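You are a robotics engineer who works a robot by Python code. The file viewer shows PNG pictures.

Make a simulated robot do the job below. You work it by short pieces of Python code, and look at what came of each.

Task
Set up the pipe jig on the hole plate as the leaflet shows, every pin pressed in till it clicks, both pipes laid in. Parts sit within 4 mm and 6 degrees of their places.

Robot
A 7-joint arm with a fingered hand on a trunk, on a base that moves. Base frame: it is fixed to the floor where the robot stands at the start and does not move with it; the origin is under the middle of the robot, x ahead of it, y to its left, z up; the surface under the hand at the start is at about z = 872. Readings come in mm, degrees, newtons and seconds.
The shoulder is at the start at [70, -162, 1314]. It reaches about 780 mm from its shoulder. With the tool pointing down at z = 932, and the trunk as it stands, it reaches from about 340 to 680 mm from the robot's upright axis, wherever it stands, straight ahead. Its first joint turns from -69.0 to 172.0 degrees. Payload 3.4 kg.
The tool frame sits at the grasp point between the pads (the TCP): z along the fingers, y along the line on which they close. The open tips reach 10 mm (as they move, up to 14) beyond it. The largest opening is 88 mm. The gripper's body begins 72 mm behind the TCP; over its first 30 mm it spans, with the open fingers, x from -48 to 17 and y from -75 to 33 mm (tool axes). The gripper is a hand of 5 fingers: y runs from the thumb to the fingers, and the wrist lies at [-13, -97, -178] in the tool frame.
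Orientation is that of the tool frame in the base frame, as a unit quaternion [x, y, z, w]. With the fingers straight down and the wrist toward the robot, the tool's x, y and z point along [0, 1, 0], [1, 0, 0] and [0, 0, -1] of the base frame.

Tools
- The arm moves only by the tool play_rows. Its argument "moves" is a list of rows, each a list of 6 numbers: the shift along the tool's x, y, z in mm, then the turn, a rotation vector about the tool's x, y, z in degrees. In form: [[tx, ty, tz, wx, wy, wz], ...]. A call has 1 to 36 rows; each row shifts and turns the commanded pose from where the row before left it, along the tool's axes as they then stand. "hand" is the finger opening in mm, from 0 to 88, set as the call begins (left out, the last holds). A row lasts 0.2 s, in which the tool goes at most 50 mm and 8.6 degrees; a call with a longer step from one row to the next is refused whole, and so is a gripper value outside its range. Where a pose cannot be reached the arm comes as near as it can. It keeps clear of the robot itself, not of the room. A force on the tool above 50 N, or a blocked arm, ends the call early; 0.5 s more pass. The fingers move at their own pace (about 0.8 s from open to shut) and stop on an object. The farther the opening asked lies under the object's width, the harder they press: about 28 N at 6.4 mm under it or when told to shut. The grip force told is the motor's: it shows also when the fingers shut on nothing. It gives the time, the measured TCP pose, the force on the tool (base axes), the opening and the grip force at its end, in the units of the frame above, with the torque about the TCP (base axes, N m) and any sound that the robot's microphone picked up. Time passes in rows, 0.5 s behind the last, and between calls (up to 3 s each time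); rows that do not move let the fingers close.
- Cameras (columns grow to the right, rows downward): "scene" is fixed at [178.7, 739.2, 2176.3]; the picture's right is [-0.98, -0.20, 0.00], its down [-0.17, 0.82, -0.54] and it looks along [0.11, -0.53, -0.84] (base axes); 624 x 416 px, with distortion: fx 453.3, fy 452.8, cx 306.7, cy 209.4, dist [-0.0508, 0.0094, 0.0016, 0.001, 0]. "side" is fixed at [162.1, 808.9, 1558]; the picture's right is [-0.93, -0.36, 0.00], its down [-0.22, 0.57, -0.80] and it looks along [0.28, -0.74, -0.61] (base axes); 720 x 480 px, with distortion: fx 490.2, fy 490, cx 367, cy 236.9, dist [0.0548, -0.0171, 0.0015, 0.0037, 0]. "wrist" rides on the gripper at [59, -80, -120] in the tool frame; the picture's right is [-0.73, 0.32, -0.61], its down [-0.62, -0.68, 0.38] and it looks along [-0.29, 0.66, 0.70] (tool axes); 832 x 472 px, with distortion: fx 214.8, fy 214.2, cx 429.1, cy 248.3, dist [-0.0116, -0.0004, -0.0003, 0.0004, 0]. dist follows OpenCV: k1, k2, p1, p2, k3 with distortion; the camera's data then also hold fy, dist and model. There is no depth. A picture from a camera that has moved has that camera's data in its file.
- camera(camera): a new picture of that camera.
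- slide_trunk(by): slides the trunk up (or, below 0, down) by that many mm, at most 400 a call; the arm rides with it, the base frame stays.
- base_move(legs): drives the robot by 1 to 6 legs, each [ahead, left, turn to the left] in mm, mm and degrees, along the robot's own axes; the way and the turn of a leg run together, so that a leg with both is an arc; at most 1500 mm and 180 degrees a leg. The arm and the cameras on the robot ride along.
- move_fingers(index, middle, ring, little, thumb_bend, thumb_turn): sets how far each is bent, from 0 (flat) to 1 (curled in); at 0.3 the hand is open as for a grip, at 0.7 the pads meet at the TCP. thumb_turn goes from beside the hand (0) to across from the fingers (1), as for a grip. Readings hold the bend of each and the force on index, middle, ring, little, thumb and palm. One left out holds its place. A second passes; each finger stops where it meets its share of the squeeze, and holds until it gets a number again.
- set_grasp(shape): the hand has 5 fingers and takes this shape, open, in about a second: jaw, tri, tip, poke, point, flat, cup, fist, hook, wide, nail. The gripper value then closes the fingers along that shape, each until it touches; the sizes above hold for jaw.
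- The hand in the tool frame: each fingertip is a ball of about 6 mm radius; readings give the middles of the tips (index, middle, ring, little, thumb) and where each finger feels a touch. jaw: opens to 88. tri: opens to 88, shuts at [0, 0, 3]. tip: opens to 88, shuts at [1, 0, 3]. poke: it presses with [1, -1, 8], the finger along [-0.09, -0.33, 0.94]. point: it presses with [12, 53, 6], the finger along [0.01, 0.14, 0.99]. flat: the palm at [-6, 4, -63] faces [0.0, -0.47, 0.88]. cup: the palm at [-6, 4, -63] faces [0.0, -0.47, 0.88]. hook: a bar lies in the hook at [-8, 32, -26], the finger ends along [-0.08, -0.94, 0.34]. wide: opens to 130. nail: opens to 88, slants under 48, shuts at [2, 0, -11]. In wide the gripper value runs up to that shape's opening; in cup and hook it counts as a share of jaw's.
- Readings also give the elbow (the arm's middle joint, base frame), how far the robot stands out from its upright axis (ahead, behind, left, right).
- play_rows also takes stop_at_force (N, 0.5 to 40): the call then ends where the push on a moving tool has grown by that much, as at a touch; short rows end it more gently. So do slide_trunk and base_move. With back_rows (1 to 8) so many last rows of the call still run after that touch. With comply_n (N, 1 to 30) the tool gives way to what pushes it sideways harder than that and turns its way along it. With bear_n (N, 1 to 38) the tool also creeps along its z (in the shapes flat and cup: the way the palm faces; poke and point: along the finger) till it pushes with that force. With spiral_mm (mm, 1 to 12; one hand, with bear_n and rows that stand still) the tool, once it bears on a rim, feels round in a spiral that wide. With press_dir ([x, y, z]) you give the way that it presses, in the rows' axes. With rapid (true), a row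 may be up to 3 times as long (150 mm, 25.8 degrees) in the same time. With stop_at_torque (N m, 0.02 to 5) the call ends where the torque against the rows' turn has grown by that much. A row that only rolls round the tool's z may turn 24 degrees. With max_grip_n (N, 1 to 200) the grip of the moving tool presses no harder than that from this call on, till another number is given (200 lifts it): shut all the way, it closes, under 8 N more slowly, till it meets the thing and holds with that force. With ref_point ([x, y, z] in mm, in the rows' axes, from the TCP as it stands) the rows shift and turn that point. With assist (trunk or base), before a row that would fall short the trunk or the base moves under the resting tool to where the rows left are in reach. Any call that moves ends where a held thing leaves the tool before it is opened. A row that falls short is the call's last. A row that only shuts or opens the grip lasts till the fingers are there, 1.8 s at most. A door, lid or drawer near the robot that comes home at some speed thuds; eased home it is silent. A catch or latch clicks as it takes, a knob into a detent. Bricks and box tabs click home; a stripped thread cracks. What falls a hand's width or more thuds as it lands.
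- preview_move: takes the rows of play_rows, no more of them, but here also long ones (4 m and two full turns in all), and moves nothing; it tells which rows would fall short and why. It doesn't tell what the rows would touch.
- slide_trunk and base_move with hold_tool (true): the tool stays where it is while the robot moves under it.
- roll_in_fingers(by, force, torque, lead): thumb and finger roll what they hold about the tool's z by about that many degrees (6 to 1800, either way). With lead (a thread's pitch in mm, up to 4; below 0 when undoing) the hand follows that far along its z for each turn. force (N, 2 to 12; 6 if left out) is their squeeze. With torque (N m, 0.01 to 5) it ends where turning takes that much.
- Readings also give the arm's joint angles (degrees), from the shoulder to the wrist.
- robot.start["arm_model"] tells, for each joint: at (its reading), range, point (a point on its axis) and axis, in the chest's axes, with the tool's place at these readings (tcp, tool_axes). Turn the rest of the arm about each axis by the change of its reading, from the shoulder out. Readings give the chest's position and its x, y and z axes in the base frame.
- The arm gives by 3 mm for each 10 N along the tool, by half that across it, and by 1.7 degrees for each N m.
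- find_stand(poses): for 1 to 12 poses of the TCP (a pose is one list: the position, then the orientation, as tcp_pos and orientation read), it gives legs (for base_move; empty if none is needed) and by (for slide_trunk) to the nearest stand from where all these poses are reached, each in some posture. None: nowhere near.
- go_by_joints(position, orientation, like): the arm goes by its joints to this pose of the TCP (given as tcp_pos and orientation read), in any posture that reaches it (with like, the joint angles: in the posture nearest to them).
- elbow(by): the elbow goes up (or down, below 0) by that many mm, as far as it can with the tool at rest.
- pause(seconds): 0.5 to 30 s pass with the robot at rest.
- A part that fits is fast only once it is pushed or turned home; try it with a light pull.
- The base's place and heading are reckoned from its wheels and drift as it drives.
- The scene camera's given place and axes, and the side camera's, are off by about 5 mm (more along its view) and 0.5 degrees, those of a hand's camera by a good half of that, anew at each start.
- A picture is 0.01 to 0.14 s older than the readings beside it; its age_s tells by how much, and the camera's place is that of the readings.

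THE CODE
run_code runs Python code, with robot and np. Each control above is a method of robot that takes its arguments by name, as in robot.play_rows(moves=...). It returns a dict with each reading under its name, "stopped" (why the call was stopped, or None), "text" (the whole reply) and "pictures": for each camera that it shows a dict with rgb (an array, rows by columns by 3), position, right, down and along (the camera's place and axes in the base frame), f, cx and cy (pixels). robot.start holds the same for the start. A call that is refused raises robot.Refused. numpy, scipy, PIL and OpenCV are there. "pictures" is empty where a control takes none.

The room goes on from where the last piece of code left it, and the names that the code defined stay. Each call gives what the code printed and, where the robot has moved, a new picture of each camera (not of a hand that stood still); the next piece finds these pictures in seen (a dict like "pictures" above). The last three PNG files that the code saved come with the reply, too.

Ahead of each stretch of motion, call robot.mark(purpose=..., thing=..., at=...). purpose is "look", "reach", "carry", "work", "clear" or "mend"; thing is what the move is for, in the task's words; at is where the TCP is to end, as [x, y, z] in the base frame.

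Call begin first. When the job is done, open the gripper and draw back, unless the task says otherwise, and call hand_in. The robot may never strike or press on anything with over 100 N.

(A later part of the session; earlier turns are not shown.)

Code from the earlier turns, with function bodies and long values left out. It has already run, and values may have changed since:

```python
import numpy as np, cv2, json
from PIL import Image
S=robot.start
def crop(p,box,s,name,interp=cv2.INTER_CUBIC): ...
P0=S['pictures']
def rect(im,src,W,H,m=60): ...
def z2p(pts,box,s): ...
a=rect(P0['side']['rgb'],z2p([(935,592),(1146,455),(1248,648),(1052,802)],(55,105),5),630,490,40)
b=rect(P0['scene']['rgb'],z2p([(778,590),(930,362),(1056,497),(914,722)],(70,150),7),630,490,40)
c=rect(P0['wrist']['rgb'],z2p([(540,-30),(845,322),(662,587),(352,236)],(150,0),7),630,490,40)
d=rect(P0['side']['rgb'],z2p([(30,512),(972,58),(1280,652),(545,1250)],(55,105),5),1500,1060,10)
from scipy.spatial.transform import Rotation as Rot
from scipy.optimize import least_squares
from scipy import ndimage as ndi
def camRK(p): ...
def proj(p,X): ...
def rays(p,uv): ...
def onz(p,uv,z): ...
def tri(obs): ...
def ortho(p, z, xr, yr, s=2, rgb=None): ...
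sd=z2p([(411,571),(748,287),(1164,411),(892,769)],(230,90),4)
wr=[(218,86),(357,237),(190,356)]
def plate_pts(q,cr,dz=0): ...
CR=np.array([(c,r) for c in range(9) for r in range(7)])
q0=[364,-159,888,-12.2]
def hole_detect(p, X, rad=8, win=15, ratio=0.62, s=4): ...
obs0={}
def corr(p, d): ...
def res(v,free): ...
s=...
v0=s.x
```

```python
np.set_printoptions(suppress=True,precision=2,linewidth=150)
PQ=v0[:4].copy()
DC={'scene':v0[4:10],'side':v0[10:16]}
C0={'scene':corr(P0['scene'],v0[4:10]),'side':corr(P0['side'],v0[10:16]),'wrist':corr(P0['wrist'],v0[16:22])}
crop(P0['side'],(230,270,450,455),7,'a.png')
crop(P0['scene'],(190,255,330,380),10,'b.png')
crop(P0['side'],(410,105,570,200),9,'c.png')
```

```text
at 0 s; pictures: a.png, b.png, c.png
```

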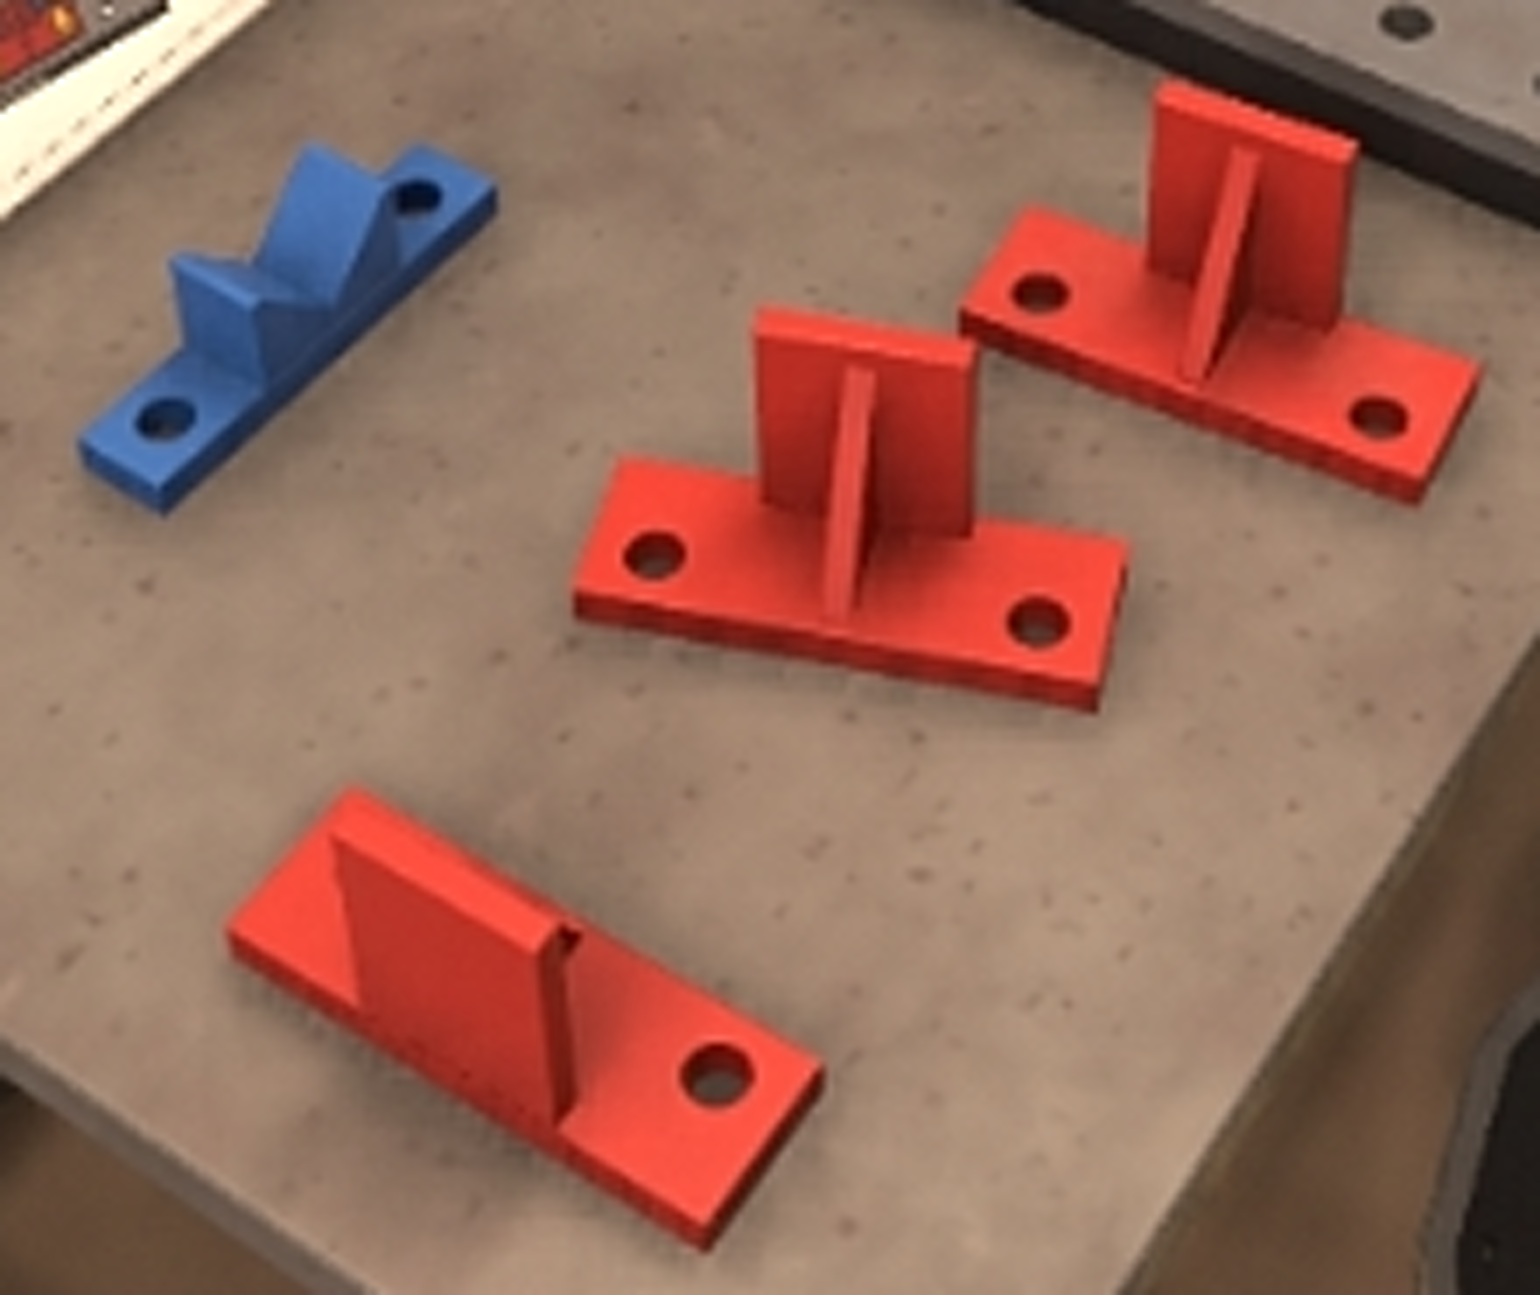

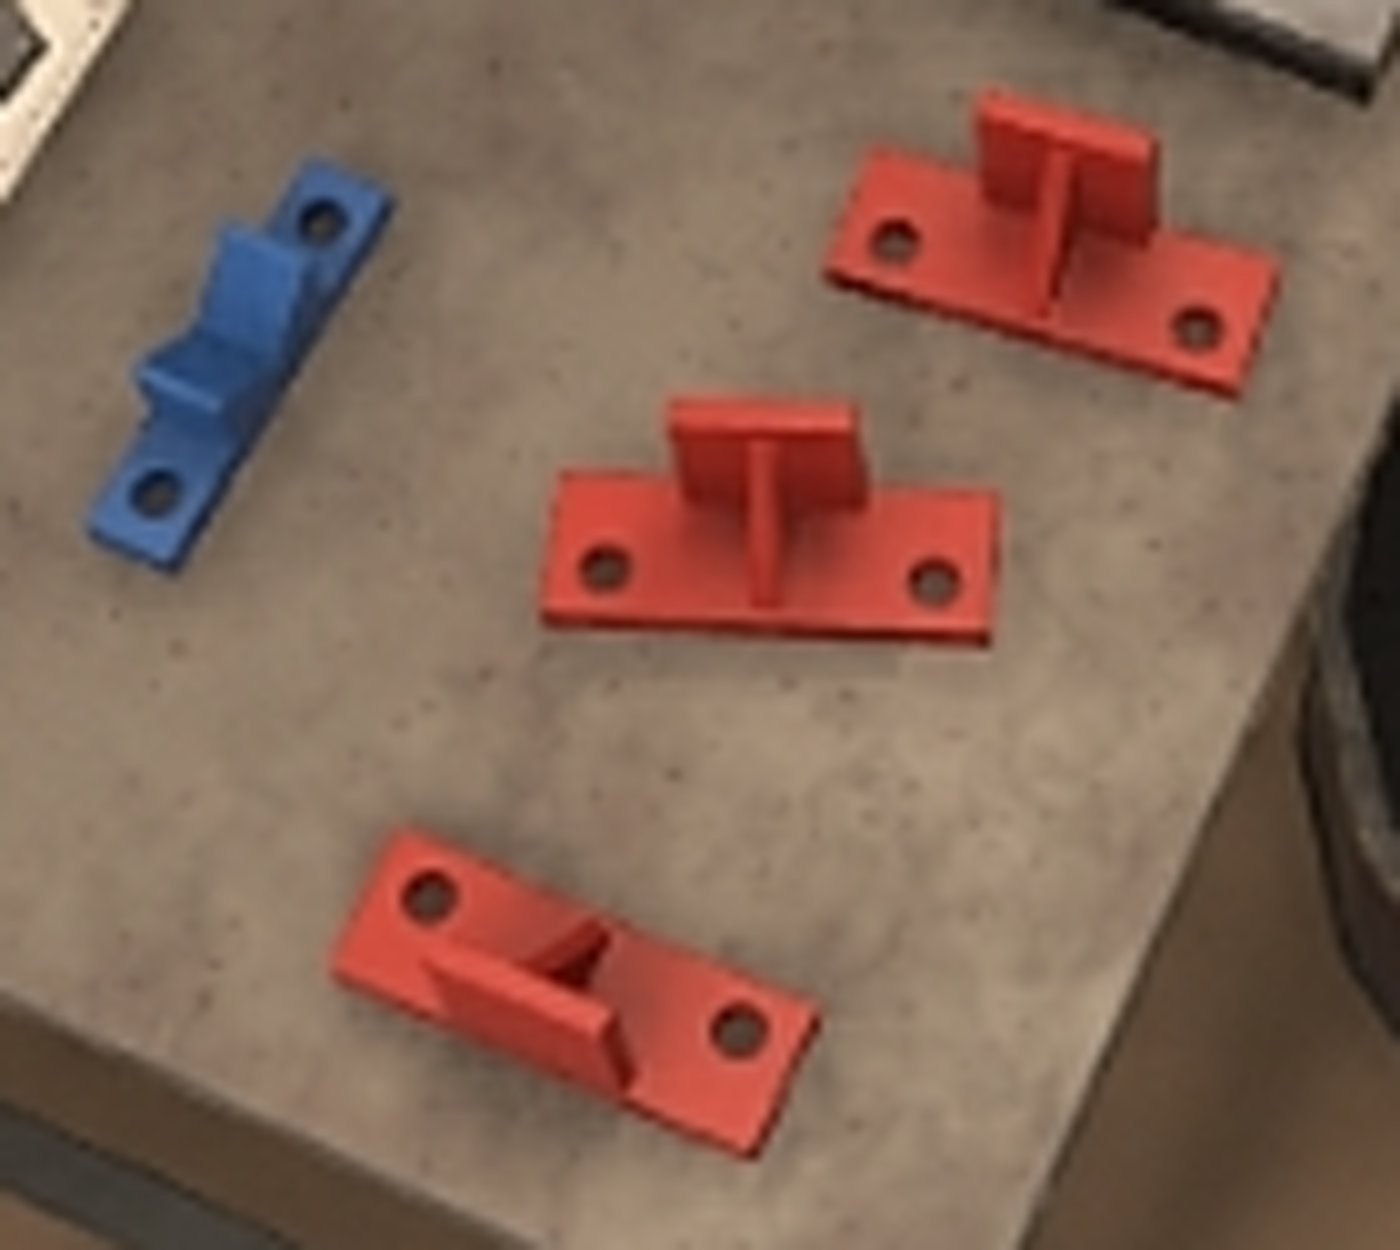

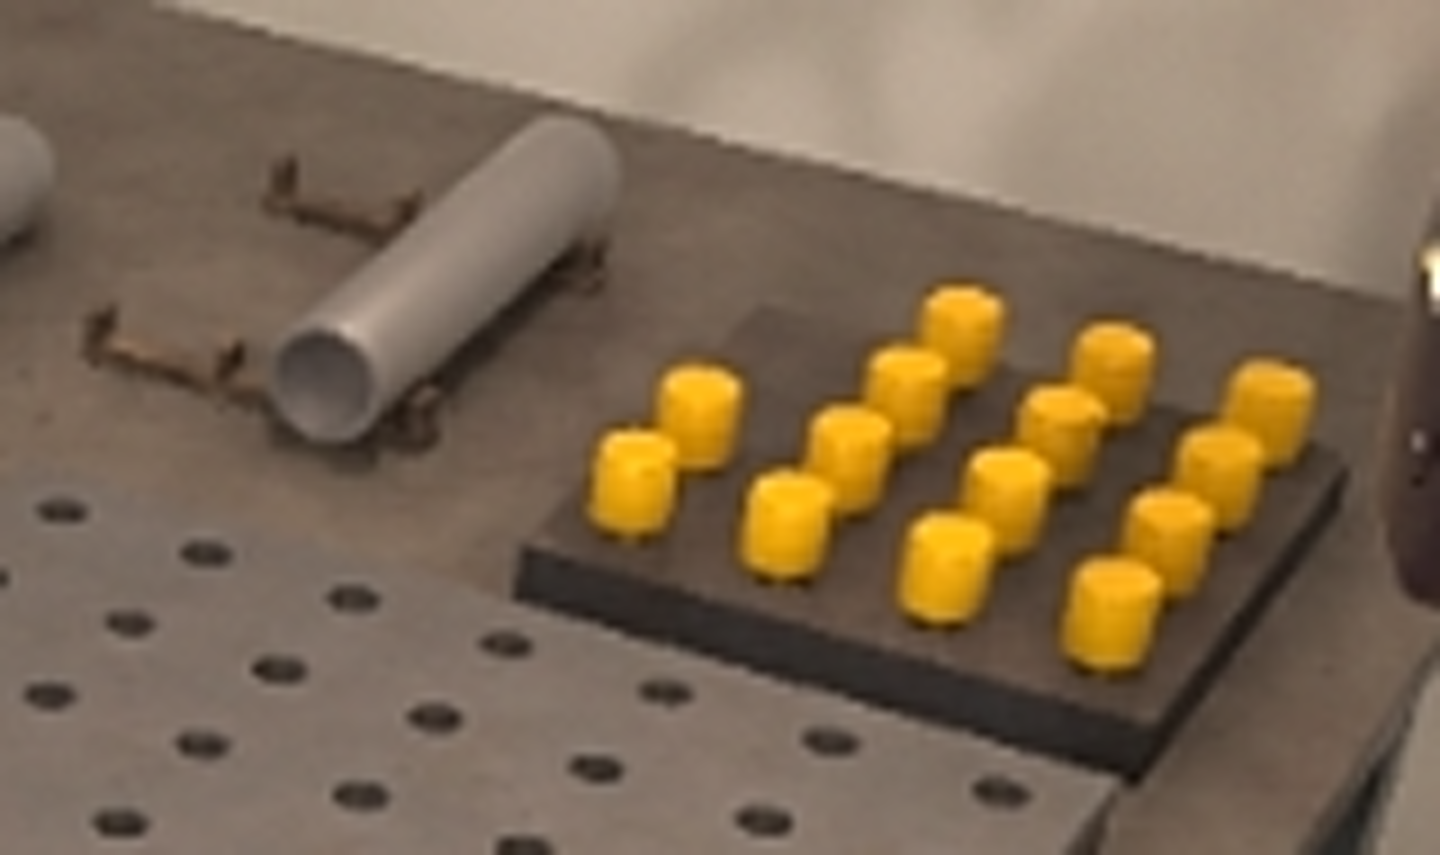

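```python
def sA(p): return z2p([p],(230,270),7)[0]
def sB(p): return z2p([p],(190,255),10)[0]
def T2(a,b,nm):
    X,e=tri([(C0['side'],sA(a)),(C0['scene'],sB(b))]);print(nm,X,e);return X
h=[T2((654,555),(606,567),'S2 h1'),T2((1038,621),(933,583),'S2 h2'),T2((1040,293),(895,241),'S1 h1'),T2((1378,417),(1197,329),'S1 h2'),
T2((717,1075),(738,1030),'S3 h2'),T2((166,418),(155,493),'V1 h1'),T2((414,196),(322,220),'V1 h2')]
print(np.linalg.norm(h[0]-h[1]),np.linalg.norm(h[2]-h[3]),np.linalg.norm(h[5]-h[6]))
T2((760,308),(668,398),'S2 top');T2((978,342),(858,402),'S2 top');T2((1157,80),(982,90),'S1 top');T2((1358,142),(1157,135),'S1top')
T2((310,143),(228,222),'V top');T2((170,258),(135,375),'Vtop');T2((258,297),(215,405),'Vtop');T2((385,180),(308,253),'Vtop')
T2((1098,712),(990,646),'S2 bottom');T2((575,618),(543,625),'S2 bot');T2((165,517),(172,575),'V bot')
zt=np.mean([x[2] for x in h]);print(zt)
Image.fromarray(np.hstack([ortho(C0['side'],zt,(220,660),(110,520),2),ortho(C0['scene'],zt,(220,660),(110,520),2)])).save('a.png')
Image.fromarray(ortho(C0['scene'],zt,(0,900),(-800,600),1)).save('b.png')
Image.fromarray(ortho(C0['wrist'],zt,(0,900),(-800,600),1)).save('c.png')
```

```text
S2 h1 [440.78 299.79 861.44] [array([ 0.1, -0. ]), array([-0.1,  0. ])]
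S2 h2 [341.81 284.9  862.62] [array([-0.1, -0. ]), array([ 0.1, -0. ])]
S1 h1 [379.63 177.43 861.3 ] [array([0.1, 0. ]), array([-0.,  0.])]
S1 h2 [280.09 187.76 861.88] [array([-0., -0.]), array([0., 0.])]
S3 h2 [366.83 425.99 860.04] [array([-0.1,  0. ]), array([ 0.1, -0. ])]
V1 h1 [582.27 305.09 861.95] [array([-0.1,  0. ]), array([ 0., -0.])]
V1 h2 [559.11 208.01 863.29] [array([ 0.2, -0. ]), array([-0.1,  0. ])]
100.08567996625057 100.06957182446286 99.809521444467
S2 top [423.03 267.82 927.39] [array([-0.,  0.]), array([ 0., -0.])]
S2 top [368.38 257.11 925.55] [array([0.1, 0. ]), array([-0.,  0.])]
S1 top [355.62 151.69 927.43] [array([0.5, 0. ]), array([-0.3,  0. ])]
S1top [299.3  155.64 927.56] [array([0., 0.]), array([-0., -0.])]
V top [578.2  227.23 894.74] [array([ 0.2, -0. ]), array([-0.1,  0. ])]
Vtop [589.01 282.49 898.29] [array([ 0., -0.]), array([-0.,  0.])]
Vtop [561.93 285.55 896.38] [array([-0.5,  0.1]), array([ 0.3, -0.1])]
Vtop [551.23 232.41 894.71] [array([ 0.4, -0. ]), array([-0.3,  0.1])]
S2 bottom [321.76 296.49 850.26] [array([-0.3, -0. ]), array([ 0.2, -0. ])]
S2 bot [456.41 317.23 849.72] [array([-0.3,  0. ]), array([ 0.2, -0. ])]
V bot [573.18 324.43 847.3 ] [array([-0.2,  0. ]), array([ 0.1, -0. ])]
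861.7877923710419
at 0 s; pictures: a.png, b.png, c.png
```

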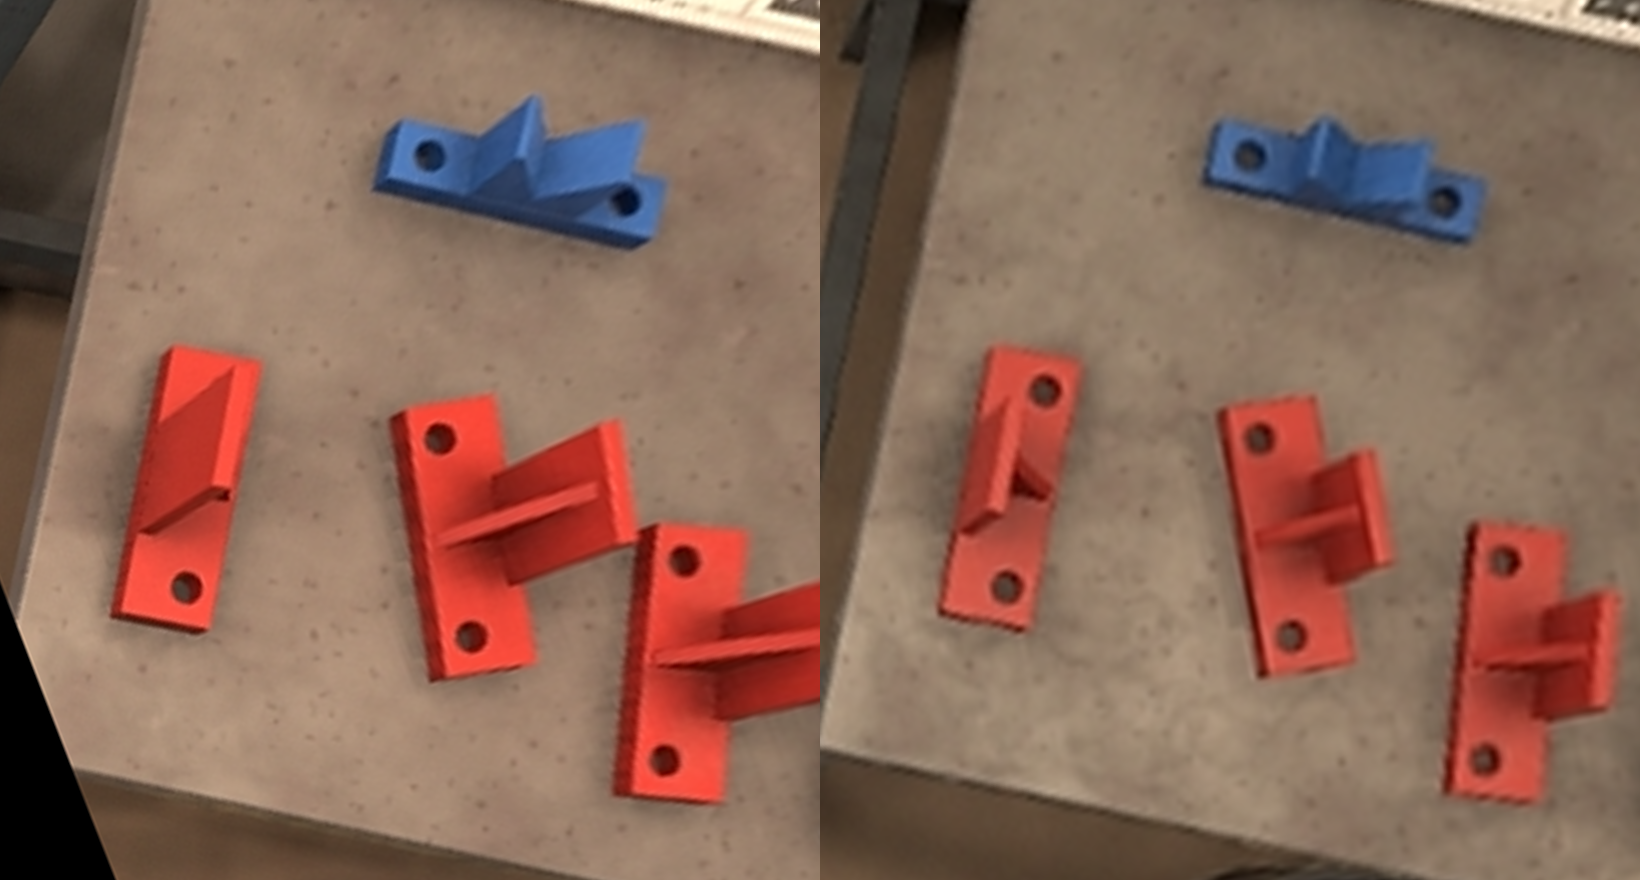

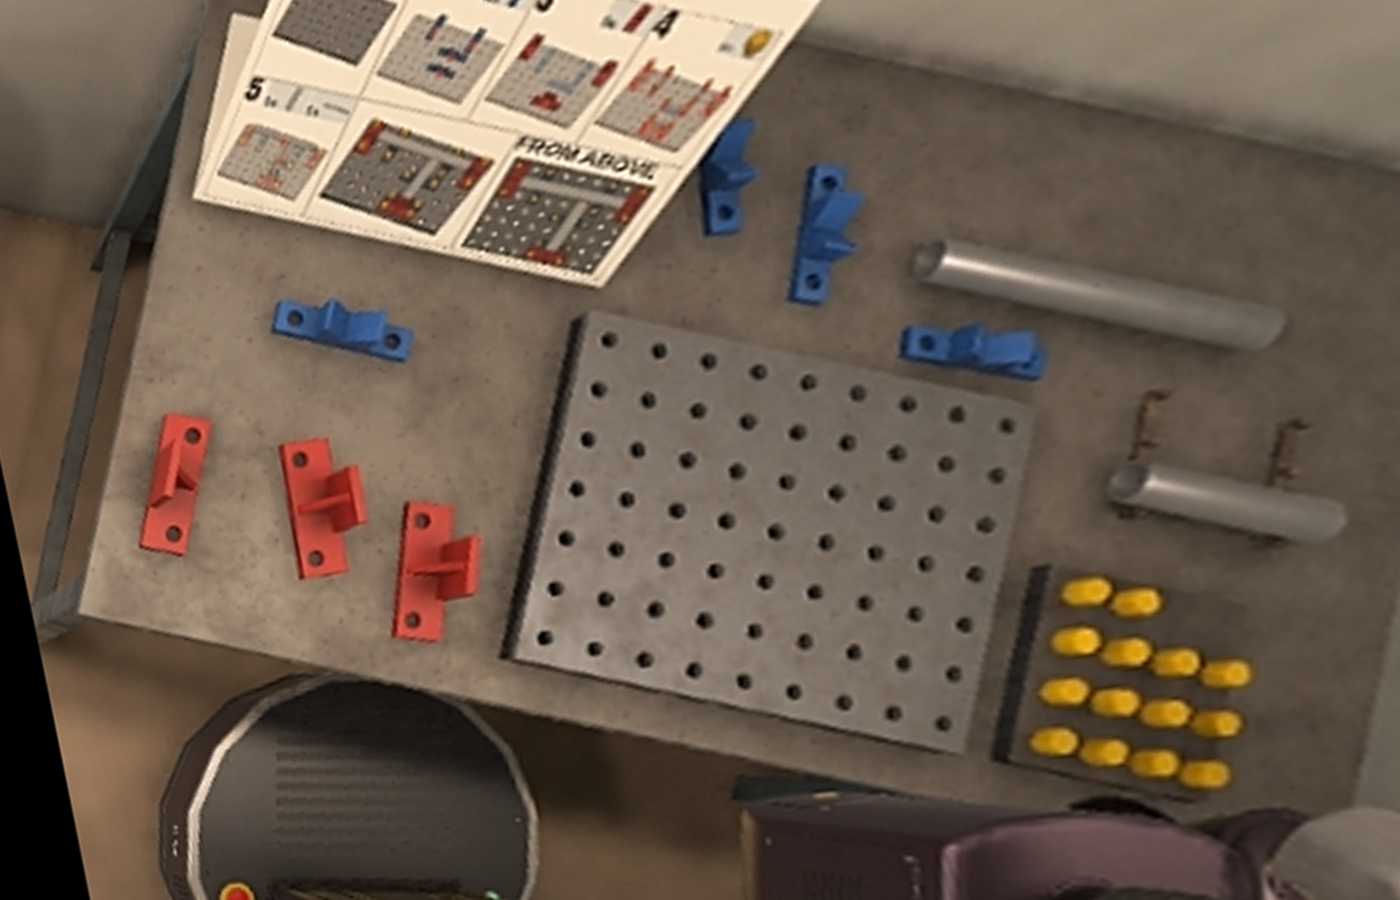

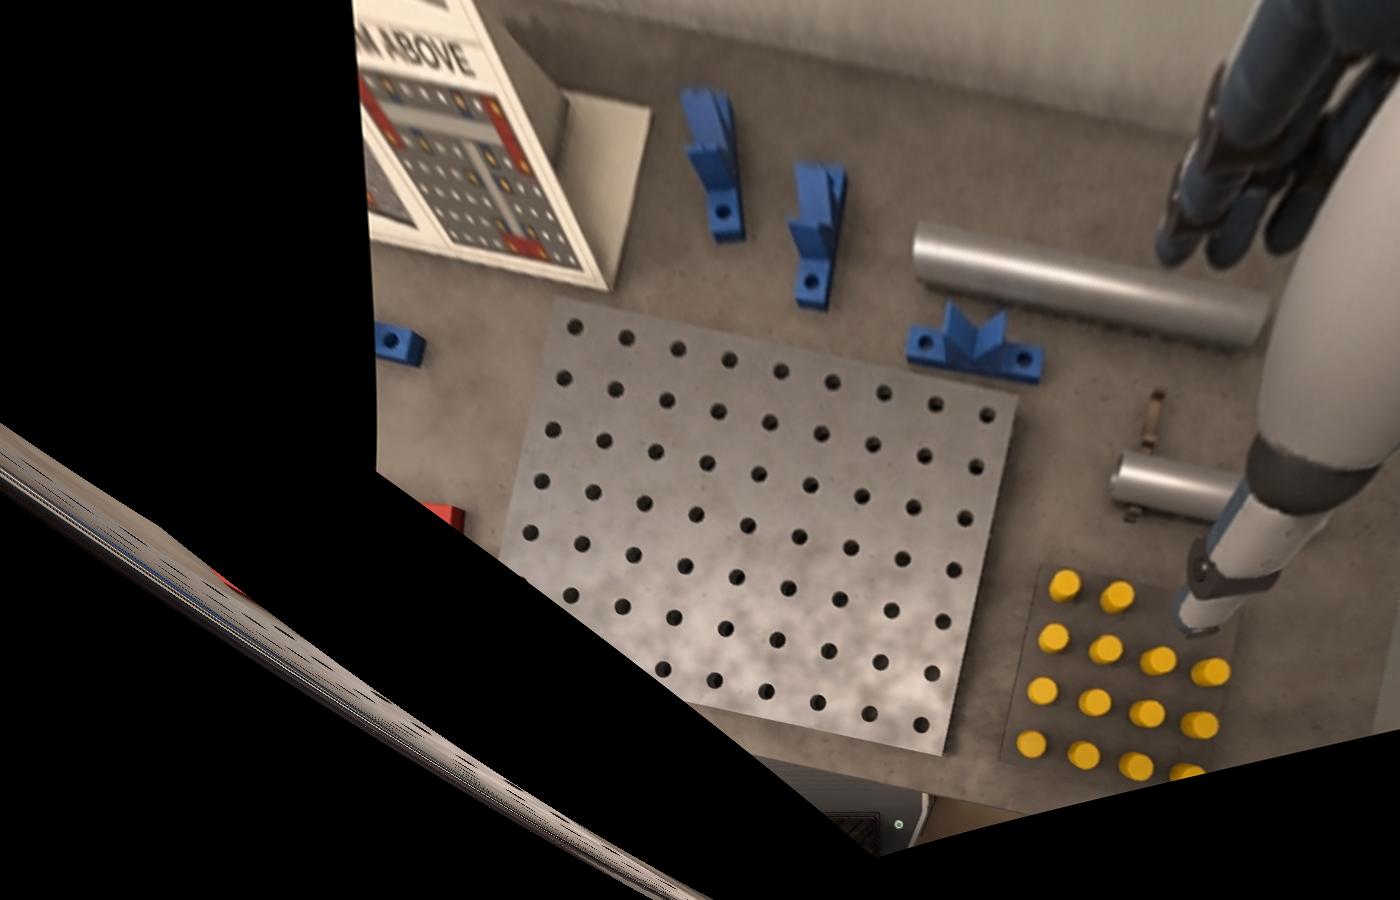

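```python
AM=S['arm_model'];JAT=np.array(AM['at']);JR=np.array(AM['range']);JP=np.array(AM['point']);JA=np.array(AM['axis']);JA/=np.linalg.norm(JA,axis=1)[:,None]
TA=np.array(AM['tool_axes']).T;TT=np.array(AM['tcp'])
def rv(a,t):
    K=np.array([[0,-a[2],a[1]],[a[2],0,-a[0]],[-a[1],a[0],0]]);return np.eye(3)+np.sin(t)*K+(1-np.cos(t))*K@K
def fk(q,full=False):
    R=np.eye(3);t=np.zeros(3);pts=[];ax=[]
    for i in range(7):
        pts.append(R@JP[i]+t);ax.append(R@JA[i])
        Ri=rv(JA[i],np.radians(q[i]-JAT[i]));t=R@(JP[i]-Ri@JP[i])+t;R=R@Ri
    if full: return R@TT+t,R@TA,np.array(pts),np.array(ax)
    return R@TT+t,R@TA
def Rdown(psi,tilt=0):
    a=np.radians(psi);y=np.array([np.cos(a),np.sin(a),0]);z=np.array([0,0,-1.]);x=np.cross(y,z)
    return np.c_[x,y,z]@rv([1,0,0],np.radians(tilt))
def ik(p,R,q,it=80):
    q=np.array(q,float);mid=JR.mean(1);half=(JR[:,1]-JR[:,0])/2
    for k in range(it):
        pp,RR,pts,ax=fk(q,True)
        e=np.r_[p-pp,200*Rot.from_matrix(R@RR.T).as_rotvec()]
        J=np.vstack([np.cross(ax,pp-pts).T,200*ax.T])
        u=(q-mid)/half
        Jp=J.T@np.linalg.inv(J@J.T+100*np.eye(6))
        dq=Jp@e
        if k<it-15: dq+=(np.eye(7)-np.linalg.pinv(J)@J)@(-0.3*u**7)
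        n=np.abs(dq).max()
        if n>0.3: dq*=0.3/n
        q=np.clip(q+np.degrees(dq),JR[:,0],JR[:,1])
    return q,np.linalg.norm(e)
def chestT(p,psi,base,cz):
    a=np.radians(base[2]);Rb=rv([0,0,1],a)
    return Rb.T@(np.array(p)-[base[0],base[1],cz]),Rb.T@Rdown(psi)
def reach(p,psi,base=(0,0,0),cz=1313,q0=JAT):
    q,e=ik(*chestT(p,psi,base,cz),q0)
    m=np.minimum(q-JR[:,0],JR[:,1]-q).min()
    return (m if e<1.5 else -e),q
print(Rdown(0),JP,fk(JAT))
crop(P0['side'],(470,0,600,80),10,'a.png')
crop(P0['scene'],(320,0,510,170),6,'b.png')
crop(P0['side'],(270,105,430,220),9,'c.png')
import time;t=time.time();print(reach([483,-83,915],-12),time.time()-t)
```

```text
[[ 0.  1.  0.]
 [ 1.  0.  0.]
 [ 0.  0. -1.]] [[  71.   -91.9    0.2]
 [  71.  -158.5    0.3]
 [  16.3 -232.    14.4]
 [ -88.1 -420.1   50.3]
 [  -4.5 -447.9   55.2]
 [ 173.1 -447.3   54.4]
 [ 206.1 -447.5   10.5]] (array([ 269.9, -435.6, -123.5]), array([[ 0.,  1., -0.],
       [ 1., -0., -0.],
       [-0., -0., -1.]]))
(np.float64(7.699348740969498), array([  69.64,   32.63, -109.64,  105.25,   24.45,  -73.3 ,  107.16])) 0.05170559883117676
at 0 s; pictures: a.png, b.png, c.png
```

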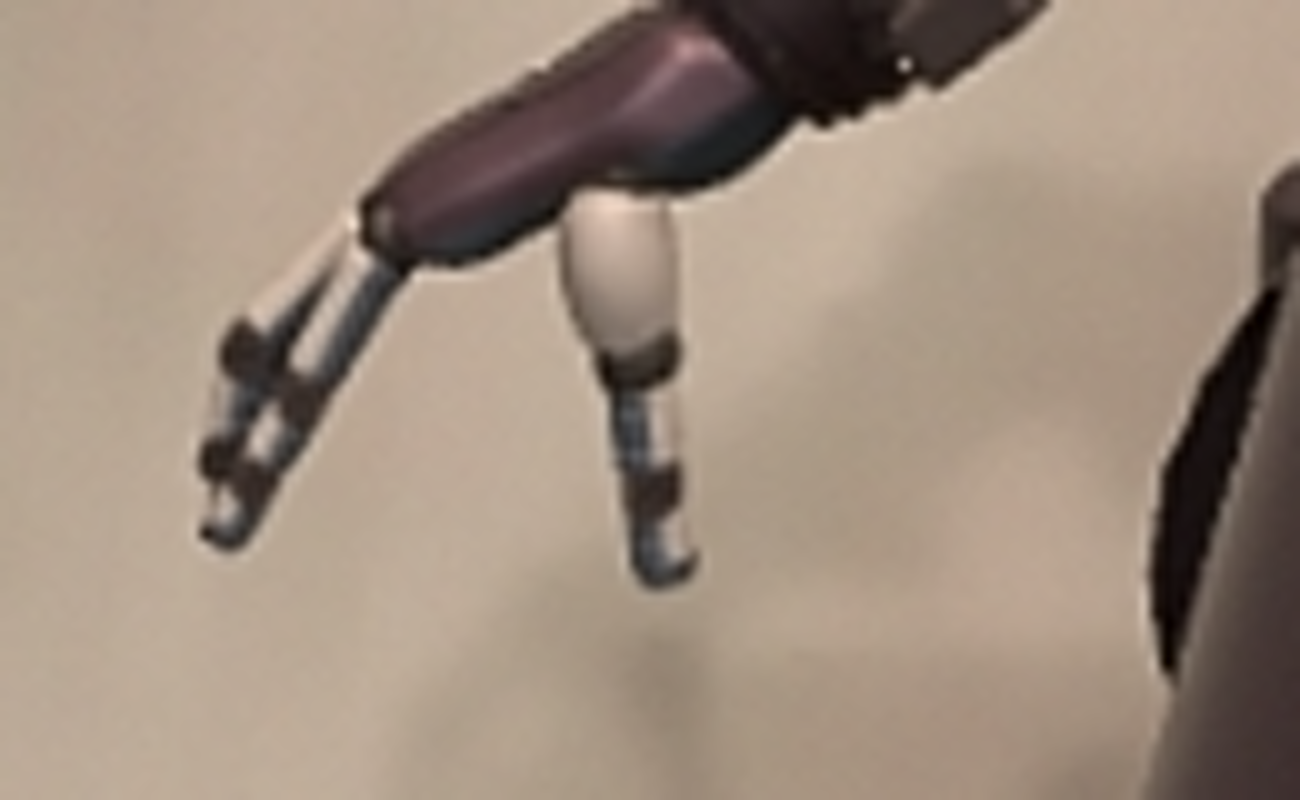

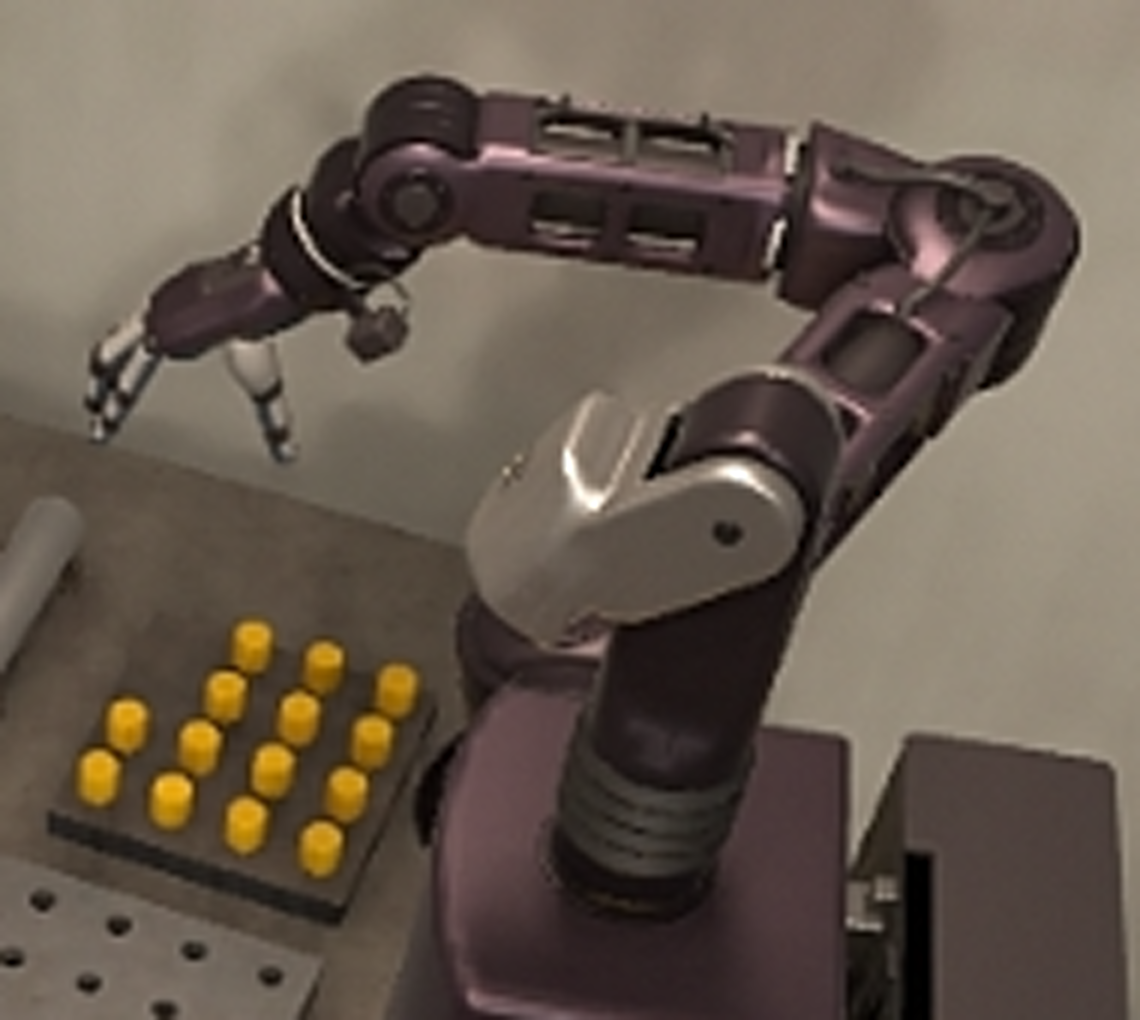

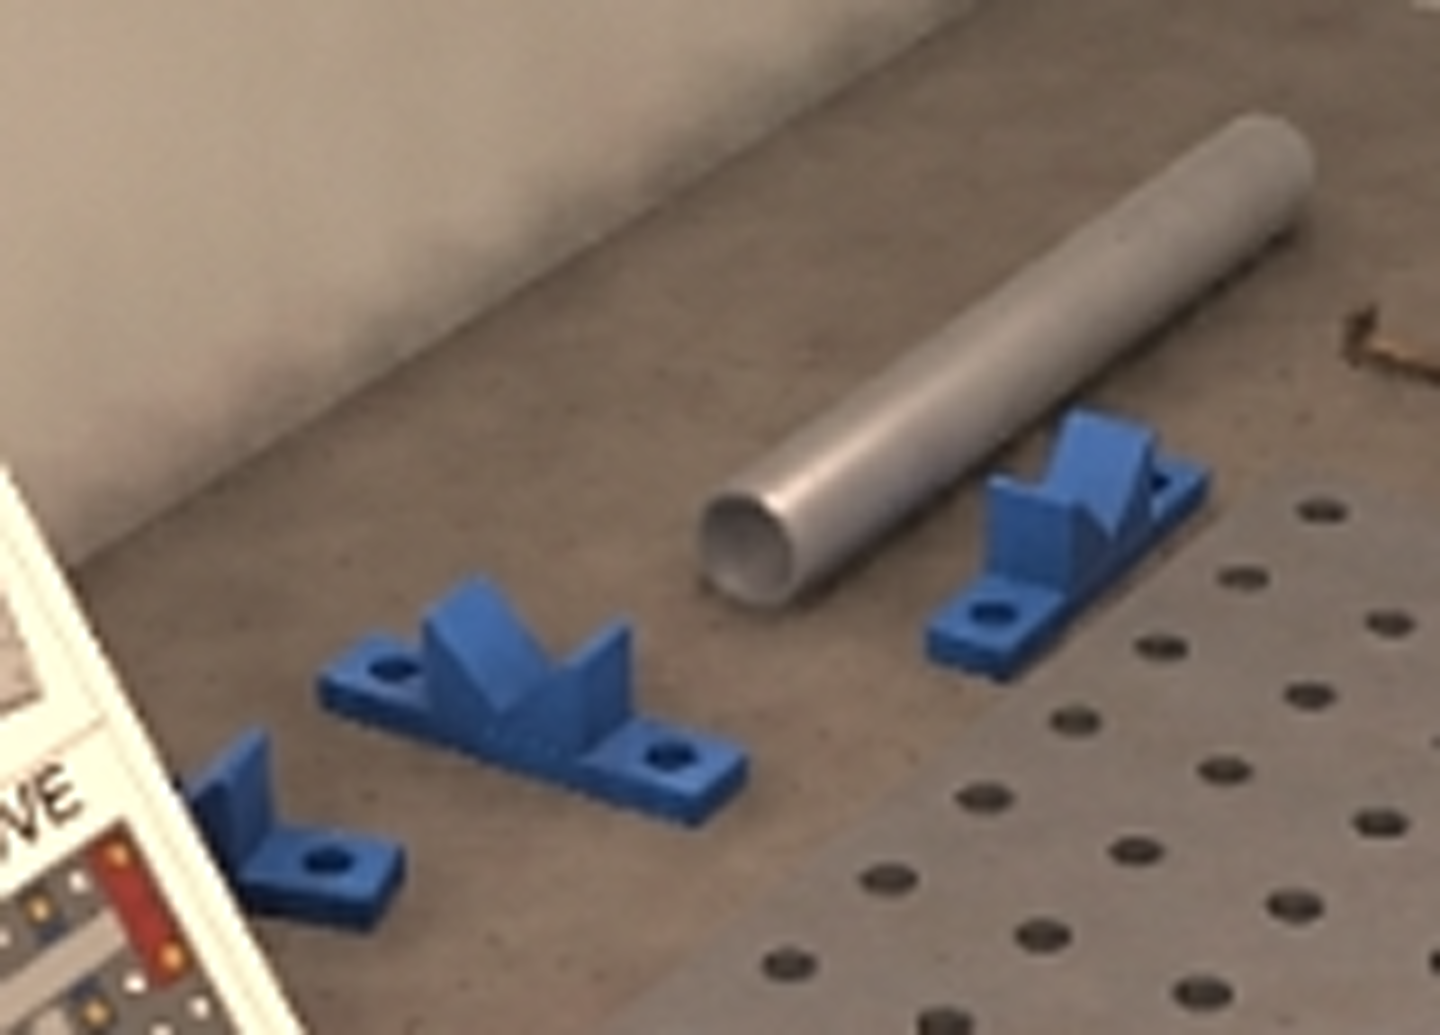

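```python
print('chest',tri([(C0['side'],(566,168)),(C0['scene'],(385,209))]),tri([(C0['side'],(680,186)),(C0['scene'],(441,221))]))
print('leaflet',tri([(C0['side'],z2p([(972,58)],(55,105),5)[0]),(C0['scene'],z2p([(697,55)],(70,150),7)[0])]),tri([(C0['side'],z2p([(30,512)],(55,105),5)[0]),(C0['scene'],z2p([(76,860)],(70,150),7)[0])]),tri([(C0['side'],z2p([(1280,652)],(55,105),5)[0]),(C0['scene'],z2p([(1088,482)],(70,150),7)[0])]))
# quick reach test via wrist centre and swivel sampling
def rch(p,psi,base=(0,0,0),cz=1313):
    best=(-999,None)
    for q0 in (JAT,[70,32,-109,105,24,-73,107],[60,60,-40,90,60,-40,20]):
        q,e=ik(*chestT(p,psi,base,cz),q0,45)
        m=np.minimum(q-JR[:,0],JR[:,1]-q).min() if e<1.5 else -e
        if m>best[0]: best=(m,q)
        if m>12: break
    return best
pts={'V1':(571,256,880),'V2':(738,-115,880),'V3':(667,-220,880),'V4':(550,-375,880),'S1':(330,160,915),'S2':(391,270,915),'S3':(415,440,915),
'LP':(610,-490,870),'SP':(400,-600,875),'pinA':(310,-460,895),'pinB':(135,-580,895),'t21':(484,-83,915),'t61':(442,-279,915),'t53':(354,-209,915),'t55':(257,-188,915),'t01':(505,0,950),'t81':(421,-360,950),'t56':(230,-177,950)}
psis=[-100,-60,-35,-12,10,35,60,80,100,130,168]
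for cz in (1313,1200):
    print(cz,psis)
    for k,p in pts.items(): print(k.ljust(5),[int(rch(p,s,cz=cz)[0]) for s in psis])
```

```text
chest (array([ 108.04,   57.52, 1170.35]), [array([4. , 0.6]), array([-2.2, -0.4])]) (array([ -41.94,   69.7 , 1177.34]), [array([2.1, 0.4]), array([-1. , -0.3])])
leaflet (array([ 759.86,  -34.71, 1117.26]), [array([-0.2,  0. ]), array([ 0.1, -0. ])]) (array([ 851.61,  373.97, 1114.9 ]), [array([ 0.1, -0. ]), array([-0.,  0.])]) (array([617.4 ,  -8.73, 851.02]), [array([ 0.4, -0. ]), array([-0.3,  0.1])])
1313 [-100, -60, -35, -12, 10, 35, 60, 80, 100, 130, 168]
V1    [-223, -245, -238, -167, -115, -88, -74, -90, -100, -126, -176]
V2    [-124, -87, -62, -50, -68, -92, -100, -124, -149, -169, -188]
V3    [-63, -19, 20, 31, 18, -25, -53, -79, -103, -109, -130]
V4    [7, 18, 34, 52, 57, 34, -21, -45, -53, -73, -81]
S1    [-103, -79, -52, -15, 3, 7, 23, 34, 33, 25, 10]
S2    [-341, -231, -167, -87, 0, 8, 12, 12, 9, -84, -137]
S3    [-418, -406, -537, -444, -326, -358, -263, -356, -214, -263, -317]
LP    [-66, -32, -32, -37, -58, -84, -119, -131, -136, -161, -182]
SP    [24, 51, 18, 37, -13, -50, -71, -79, -89, -95, -83]
pinA  [2, 23, 35, 40, 50, 50, 12, 15, 7, 0, 0]
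pinB  [18, 11, 8, 18, 13, 3, 0, -57, -66, -9, 8]
t21   [1, 1, 2, 7, 21, 40, 48, 37, 23, 11, -25]
t61   [0, 0, 9, 28, 36, 45, 44, 27, 14, 4, -6]
t53   [-73, -17, -42, 8, 15, 21, 29, 36, 31, 15, 7]
t55   [-114, 1, 1, 0, 2, 7, 12, 18, 22, 24, 11]
t01   [-9, 2, 4, 8, 15, 30, 40, 35, 22, 9, -63]
t81   [0, 2, 19, 32, 38, 48, 35, 18, 9, -6, -14]
t56   [-133, -24, -57, -41, -59, -25, 2, 7, 11, 16, 11]
1200 [-100, -60, -35, -12, 10, 35, 60, 80, 100, 130, 168]
V1    [-249, -220, -224, -242, -83, -41, -53, -65, -61, -110, -160]
V2    [-93, -55, -29, -18, -24, -47, -59, -92, -119, -133, -161]
V3    [-34, 10, 16, 27, 36, 31, -22, -46, -62, -93, -116]
V4    [1, 10, 20, 36, 44, 33, 17, -14, -37, -75, -84]
S1    [-92, -68, -41, -8, 4, 10, 18, 25, 29, 22, 12]
S2    [-279, -208, -151, -79, -19, 7, 13, 15, 13, 3, -246]
S3    [-392, -483, -388, -363, -332, -264, -202, -191, -333, -337, -349]
LP    [-32, 25, 36, 23, -23, -49, -75, -95, -110, -136, -160]
SP    [9, 35, 54, 40, 27, -13, -42, -67, -85, -107, -93]
pinA  [-62, 15, 20, 27, 36, 35, 23, 10, -7, -40, -51]
pinB  [21, 16, 18, 24, 15, 18, 4, -12, -48, -47, -45]
t21   [2, 4, 4, 7, 14, 26, 32, 27, 18, 9, -20]
t61   [0, 0, 3, 17, 23, 32, 33, 20, 12, 0, -20]
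t53   [-59, -21, -19, -19, -4, 6, 15, 23, 21, 10, 2]
t55   [-139, -87, -101, -118, -169, -101, -29, 2, 8, 13, 6]
t01   [-20, 4, 7, 10, 14, 22, 27, 25, 18, 8, -74]
t81   [-34, -16, 8, 21, 27, 38, 23, 13, 1, -27, -77]
t56   [-135, -117, -150, -224, -357, -195, -103, -48, -6, 4, 6]
at 0 s; pictures: none, as the robot has not moved
```

```python
def lineX(i,j):
    A=np.c_[JA[i],-JA[j]];t=np.linalg.lstsq(A,JP[j]-JP[i],rcond=None)[0];return JP[i]+t[0]*JA[i],JP[j]+t[1]*JA[j]
print(lineX(0,1),lineX(1,2),lineX(4,5),lineX(5,6))
SH=lineX(0,1)[0];WC=lineX(4,5)[0];WT=TA.T@(WC-TT)
q4s=np.linspace(2,144,300);W4=np.array([rv(JA[3],np.radians(a-JAT[3]))@(WC-JP[3])+JP[3]-SH for a in q4s]);D4=np.linalg.norm(W4,axis=1)
print(D4[[0,10,20,40,80,150,299]],WT)
i0=np.argmax(D4)
def rvs(a,t):
    K=np.array([[0,-a[2],a[1]],[a[2],0,-a[0]],[-a[1],a[0],0]]);t=np.asarray(t)[:,None,None];return np.eye(3)+np.sin(t)*K+(1-np.cos(t))*(K@K)
def sang(a,u,v):
    u=u-(u@a)[...,None]*a;v=v-(v@a)[...,None]*a
    return np.arctan2(np.cross(u,v)@a,(u*v).sum(-1))
def dec3(R,a,b,c,sg):
    # R = Ra Rb Rc
    w=R@c;A=a@c-(a@b)*(b@c);B=a@np.cross(b,c);Cc=w@a-(a@b)*(b@c)
    t2=np.arctan2(B,A)+sg*np.arccos(np.clip(Cc/np.hypot(A,B),-1,1))
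    R2=rvs(b,t2);t1=sang(a,R2@c,w)
    R3=np.transpose(rvs(a,t1)@R2,(0,2,1))@R
    t3=sang(c,np.broadcast_to(b,w.shape),R3@b)
    return np.degrees(np.c_[t1,t2,t3])
SW=np.radians(np.arange(0,360,6))
def fik(p,R,allq=False):
    w=p+R@WT-SH;d=np.linalg.norm(w)
    if d>D4[i0]-1: return -(d-D4[i0]+1),None
    if d<D4[-1]: return -(D4[-1]-d),None
    q4=np.interp(d,D4[:i0:-1],q4s[:i0:-1]);R4=rv(JA[3],np.radians(q4-JAT[3]));w0=R4@(WC-JP[3])+JP[3]-SH
    n=np.cross(w0,w);R0=rv(n/np.linalg.norm(n),np.arctan2(np.linalg.norm(n),w0@w))
    Rs=rvs(w/d,SW)@R0
    el=Rs@(JP[3]-SH)+SH
    Rw=np.transpose(Rs@R4,(0,2,1))@(R@TA.T)
    Qs=[]
    for s1 in(1,-1):
        A=dec3(Rs,JA[0],JA[1],JA[2],s1)
        for s2 in(1,-1):
            Q=np.c_[A,np.full(len(SW),q4-JAT[3]),dec3(Rw,JA[4],JA[5],JA[6],s2)]+JAT
            mid=JR.mean(1);Q=(Q-mid+180)%360-180+mid
            Qs.append(Q)
    Q=np.vstack(Qs);m=np.minimum(Q-JR[:,0],JR[:,1]-Q);m[:,3]=np.minimum(JR[3,1]-Q[:,3],(D4[i0]-d)*0.6);m=m.min(1)
    el=np.vstack([el]*4)
    m=np.where((Q[:,5]<5)&(el[:,2]>(p+R@WT)[2]-20),m,m-100)
    if allq: return m,Q,el
    k=np.argmax(m);return m[k],Q[k]
def fr(p,psi,base=(0,0,0),cz=1313): return fik(*chestT(p,psi,base,cz))
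t=time.time();m,q=fr([484,-83,915],35);print(m,q,fk(q),time.time()-t)
for k,p in pts.items(): print(k.ljust(5),[int(fr(p,s)[0]) for s in psis])
crop(P0['scene'],(280,130,530,416),5,'a.png')
crop(P0['side'],(400,130,720,480),4,'b.png')
```

```text
(array([  71.  , -158.5 ,    0.36]), array([  71.01, -158.5 ,    0.36])) (array([  71. , -158.5,    0.3]), array([  70.95, -158.46,    0.31])) (array([ 173.1 , -447.33,   54.38]), array([ 173.1 , -447.33,   54.4 ])) (array([ 173.1 , -447.27,   54.4 ]), array([ 173.06, -447.27,   54.37]))
[570.92 572.38 572.88 570.93 555.39 492.36 234.84] [ -12.6   -96.84 -177.81]
42.39385424057477 [ 63.23  43.8  -98.54 101.61  35.87 -38.53  46.9 ] (array([ 484.02,  -83.04, -398.06]), array([[-0.57,  0.82,  0.  ],
       [ 0.82,  0.57,  0.  ],
       [ 0.  ,  0.  , -1.  ]])) 0.005633831024169922
V1    [-190, -136, -97, -65, -43, -36, -48, -69, -97, -144, -194]
V2    [-160, -98, -68, -54, -56, -75, -109, -140, -171, -210, -234]
V3    [-81, -22, 1, 5, 0, -24, -60, -91, -121, -154, -170]
V4    [7, 26, 37, 41, 29, 9, -23, -51, -75, -97, -97]
S1    [-12, -10, -8, -2, 3, 14, 28, 34, 33, 26, 10]
S2    [-84, -38, 0, -7, 0, 8, 12, 12, 9, -5, -60]
S3    [-237, -194, -155, -118, -88, -65, -61, -72, -93, -138, -197]
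LP    [-76, -32, -25, -36, -60, -96, -135, -163, -185, -203, -196]
SP    [16, 30, 24, 9, -15, -53, -88, -109, -122, -125, -100]
pinA  [17, 22, 28, 42, 31, 32, 25, 16, 10, 3, 11]
pinB  [27, 25, 25, 22, 17, 15, 0, -3, -3, 0, 17]
t21   [2, 6, 8, 15, 26, 42, 48, 43, 33, 15, -3]
t61   [4, 7, 14, 30, 36, 45, 45, 33, 21, 9, 1]
t53   [2, -4, -1, 9, 15, 21, 29, 36, 35, 23, 11]
t55   [-1, -11, -9, 0, 2, 7, 13, 18, 22, 27, 16]
t01   [-2, 6, 10, 15, 24, 37, 45, 42, 34, 12, -10]
t81   [6, 8, 21, 32, 38, 48, 36, 23, 13, 2, 2]
t56   [0, -16, -33, -39, -32, -13, 2, 7, 11, 16, 14]
at 0 s; pictures: a.png, b.png
```

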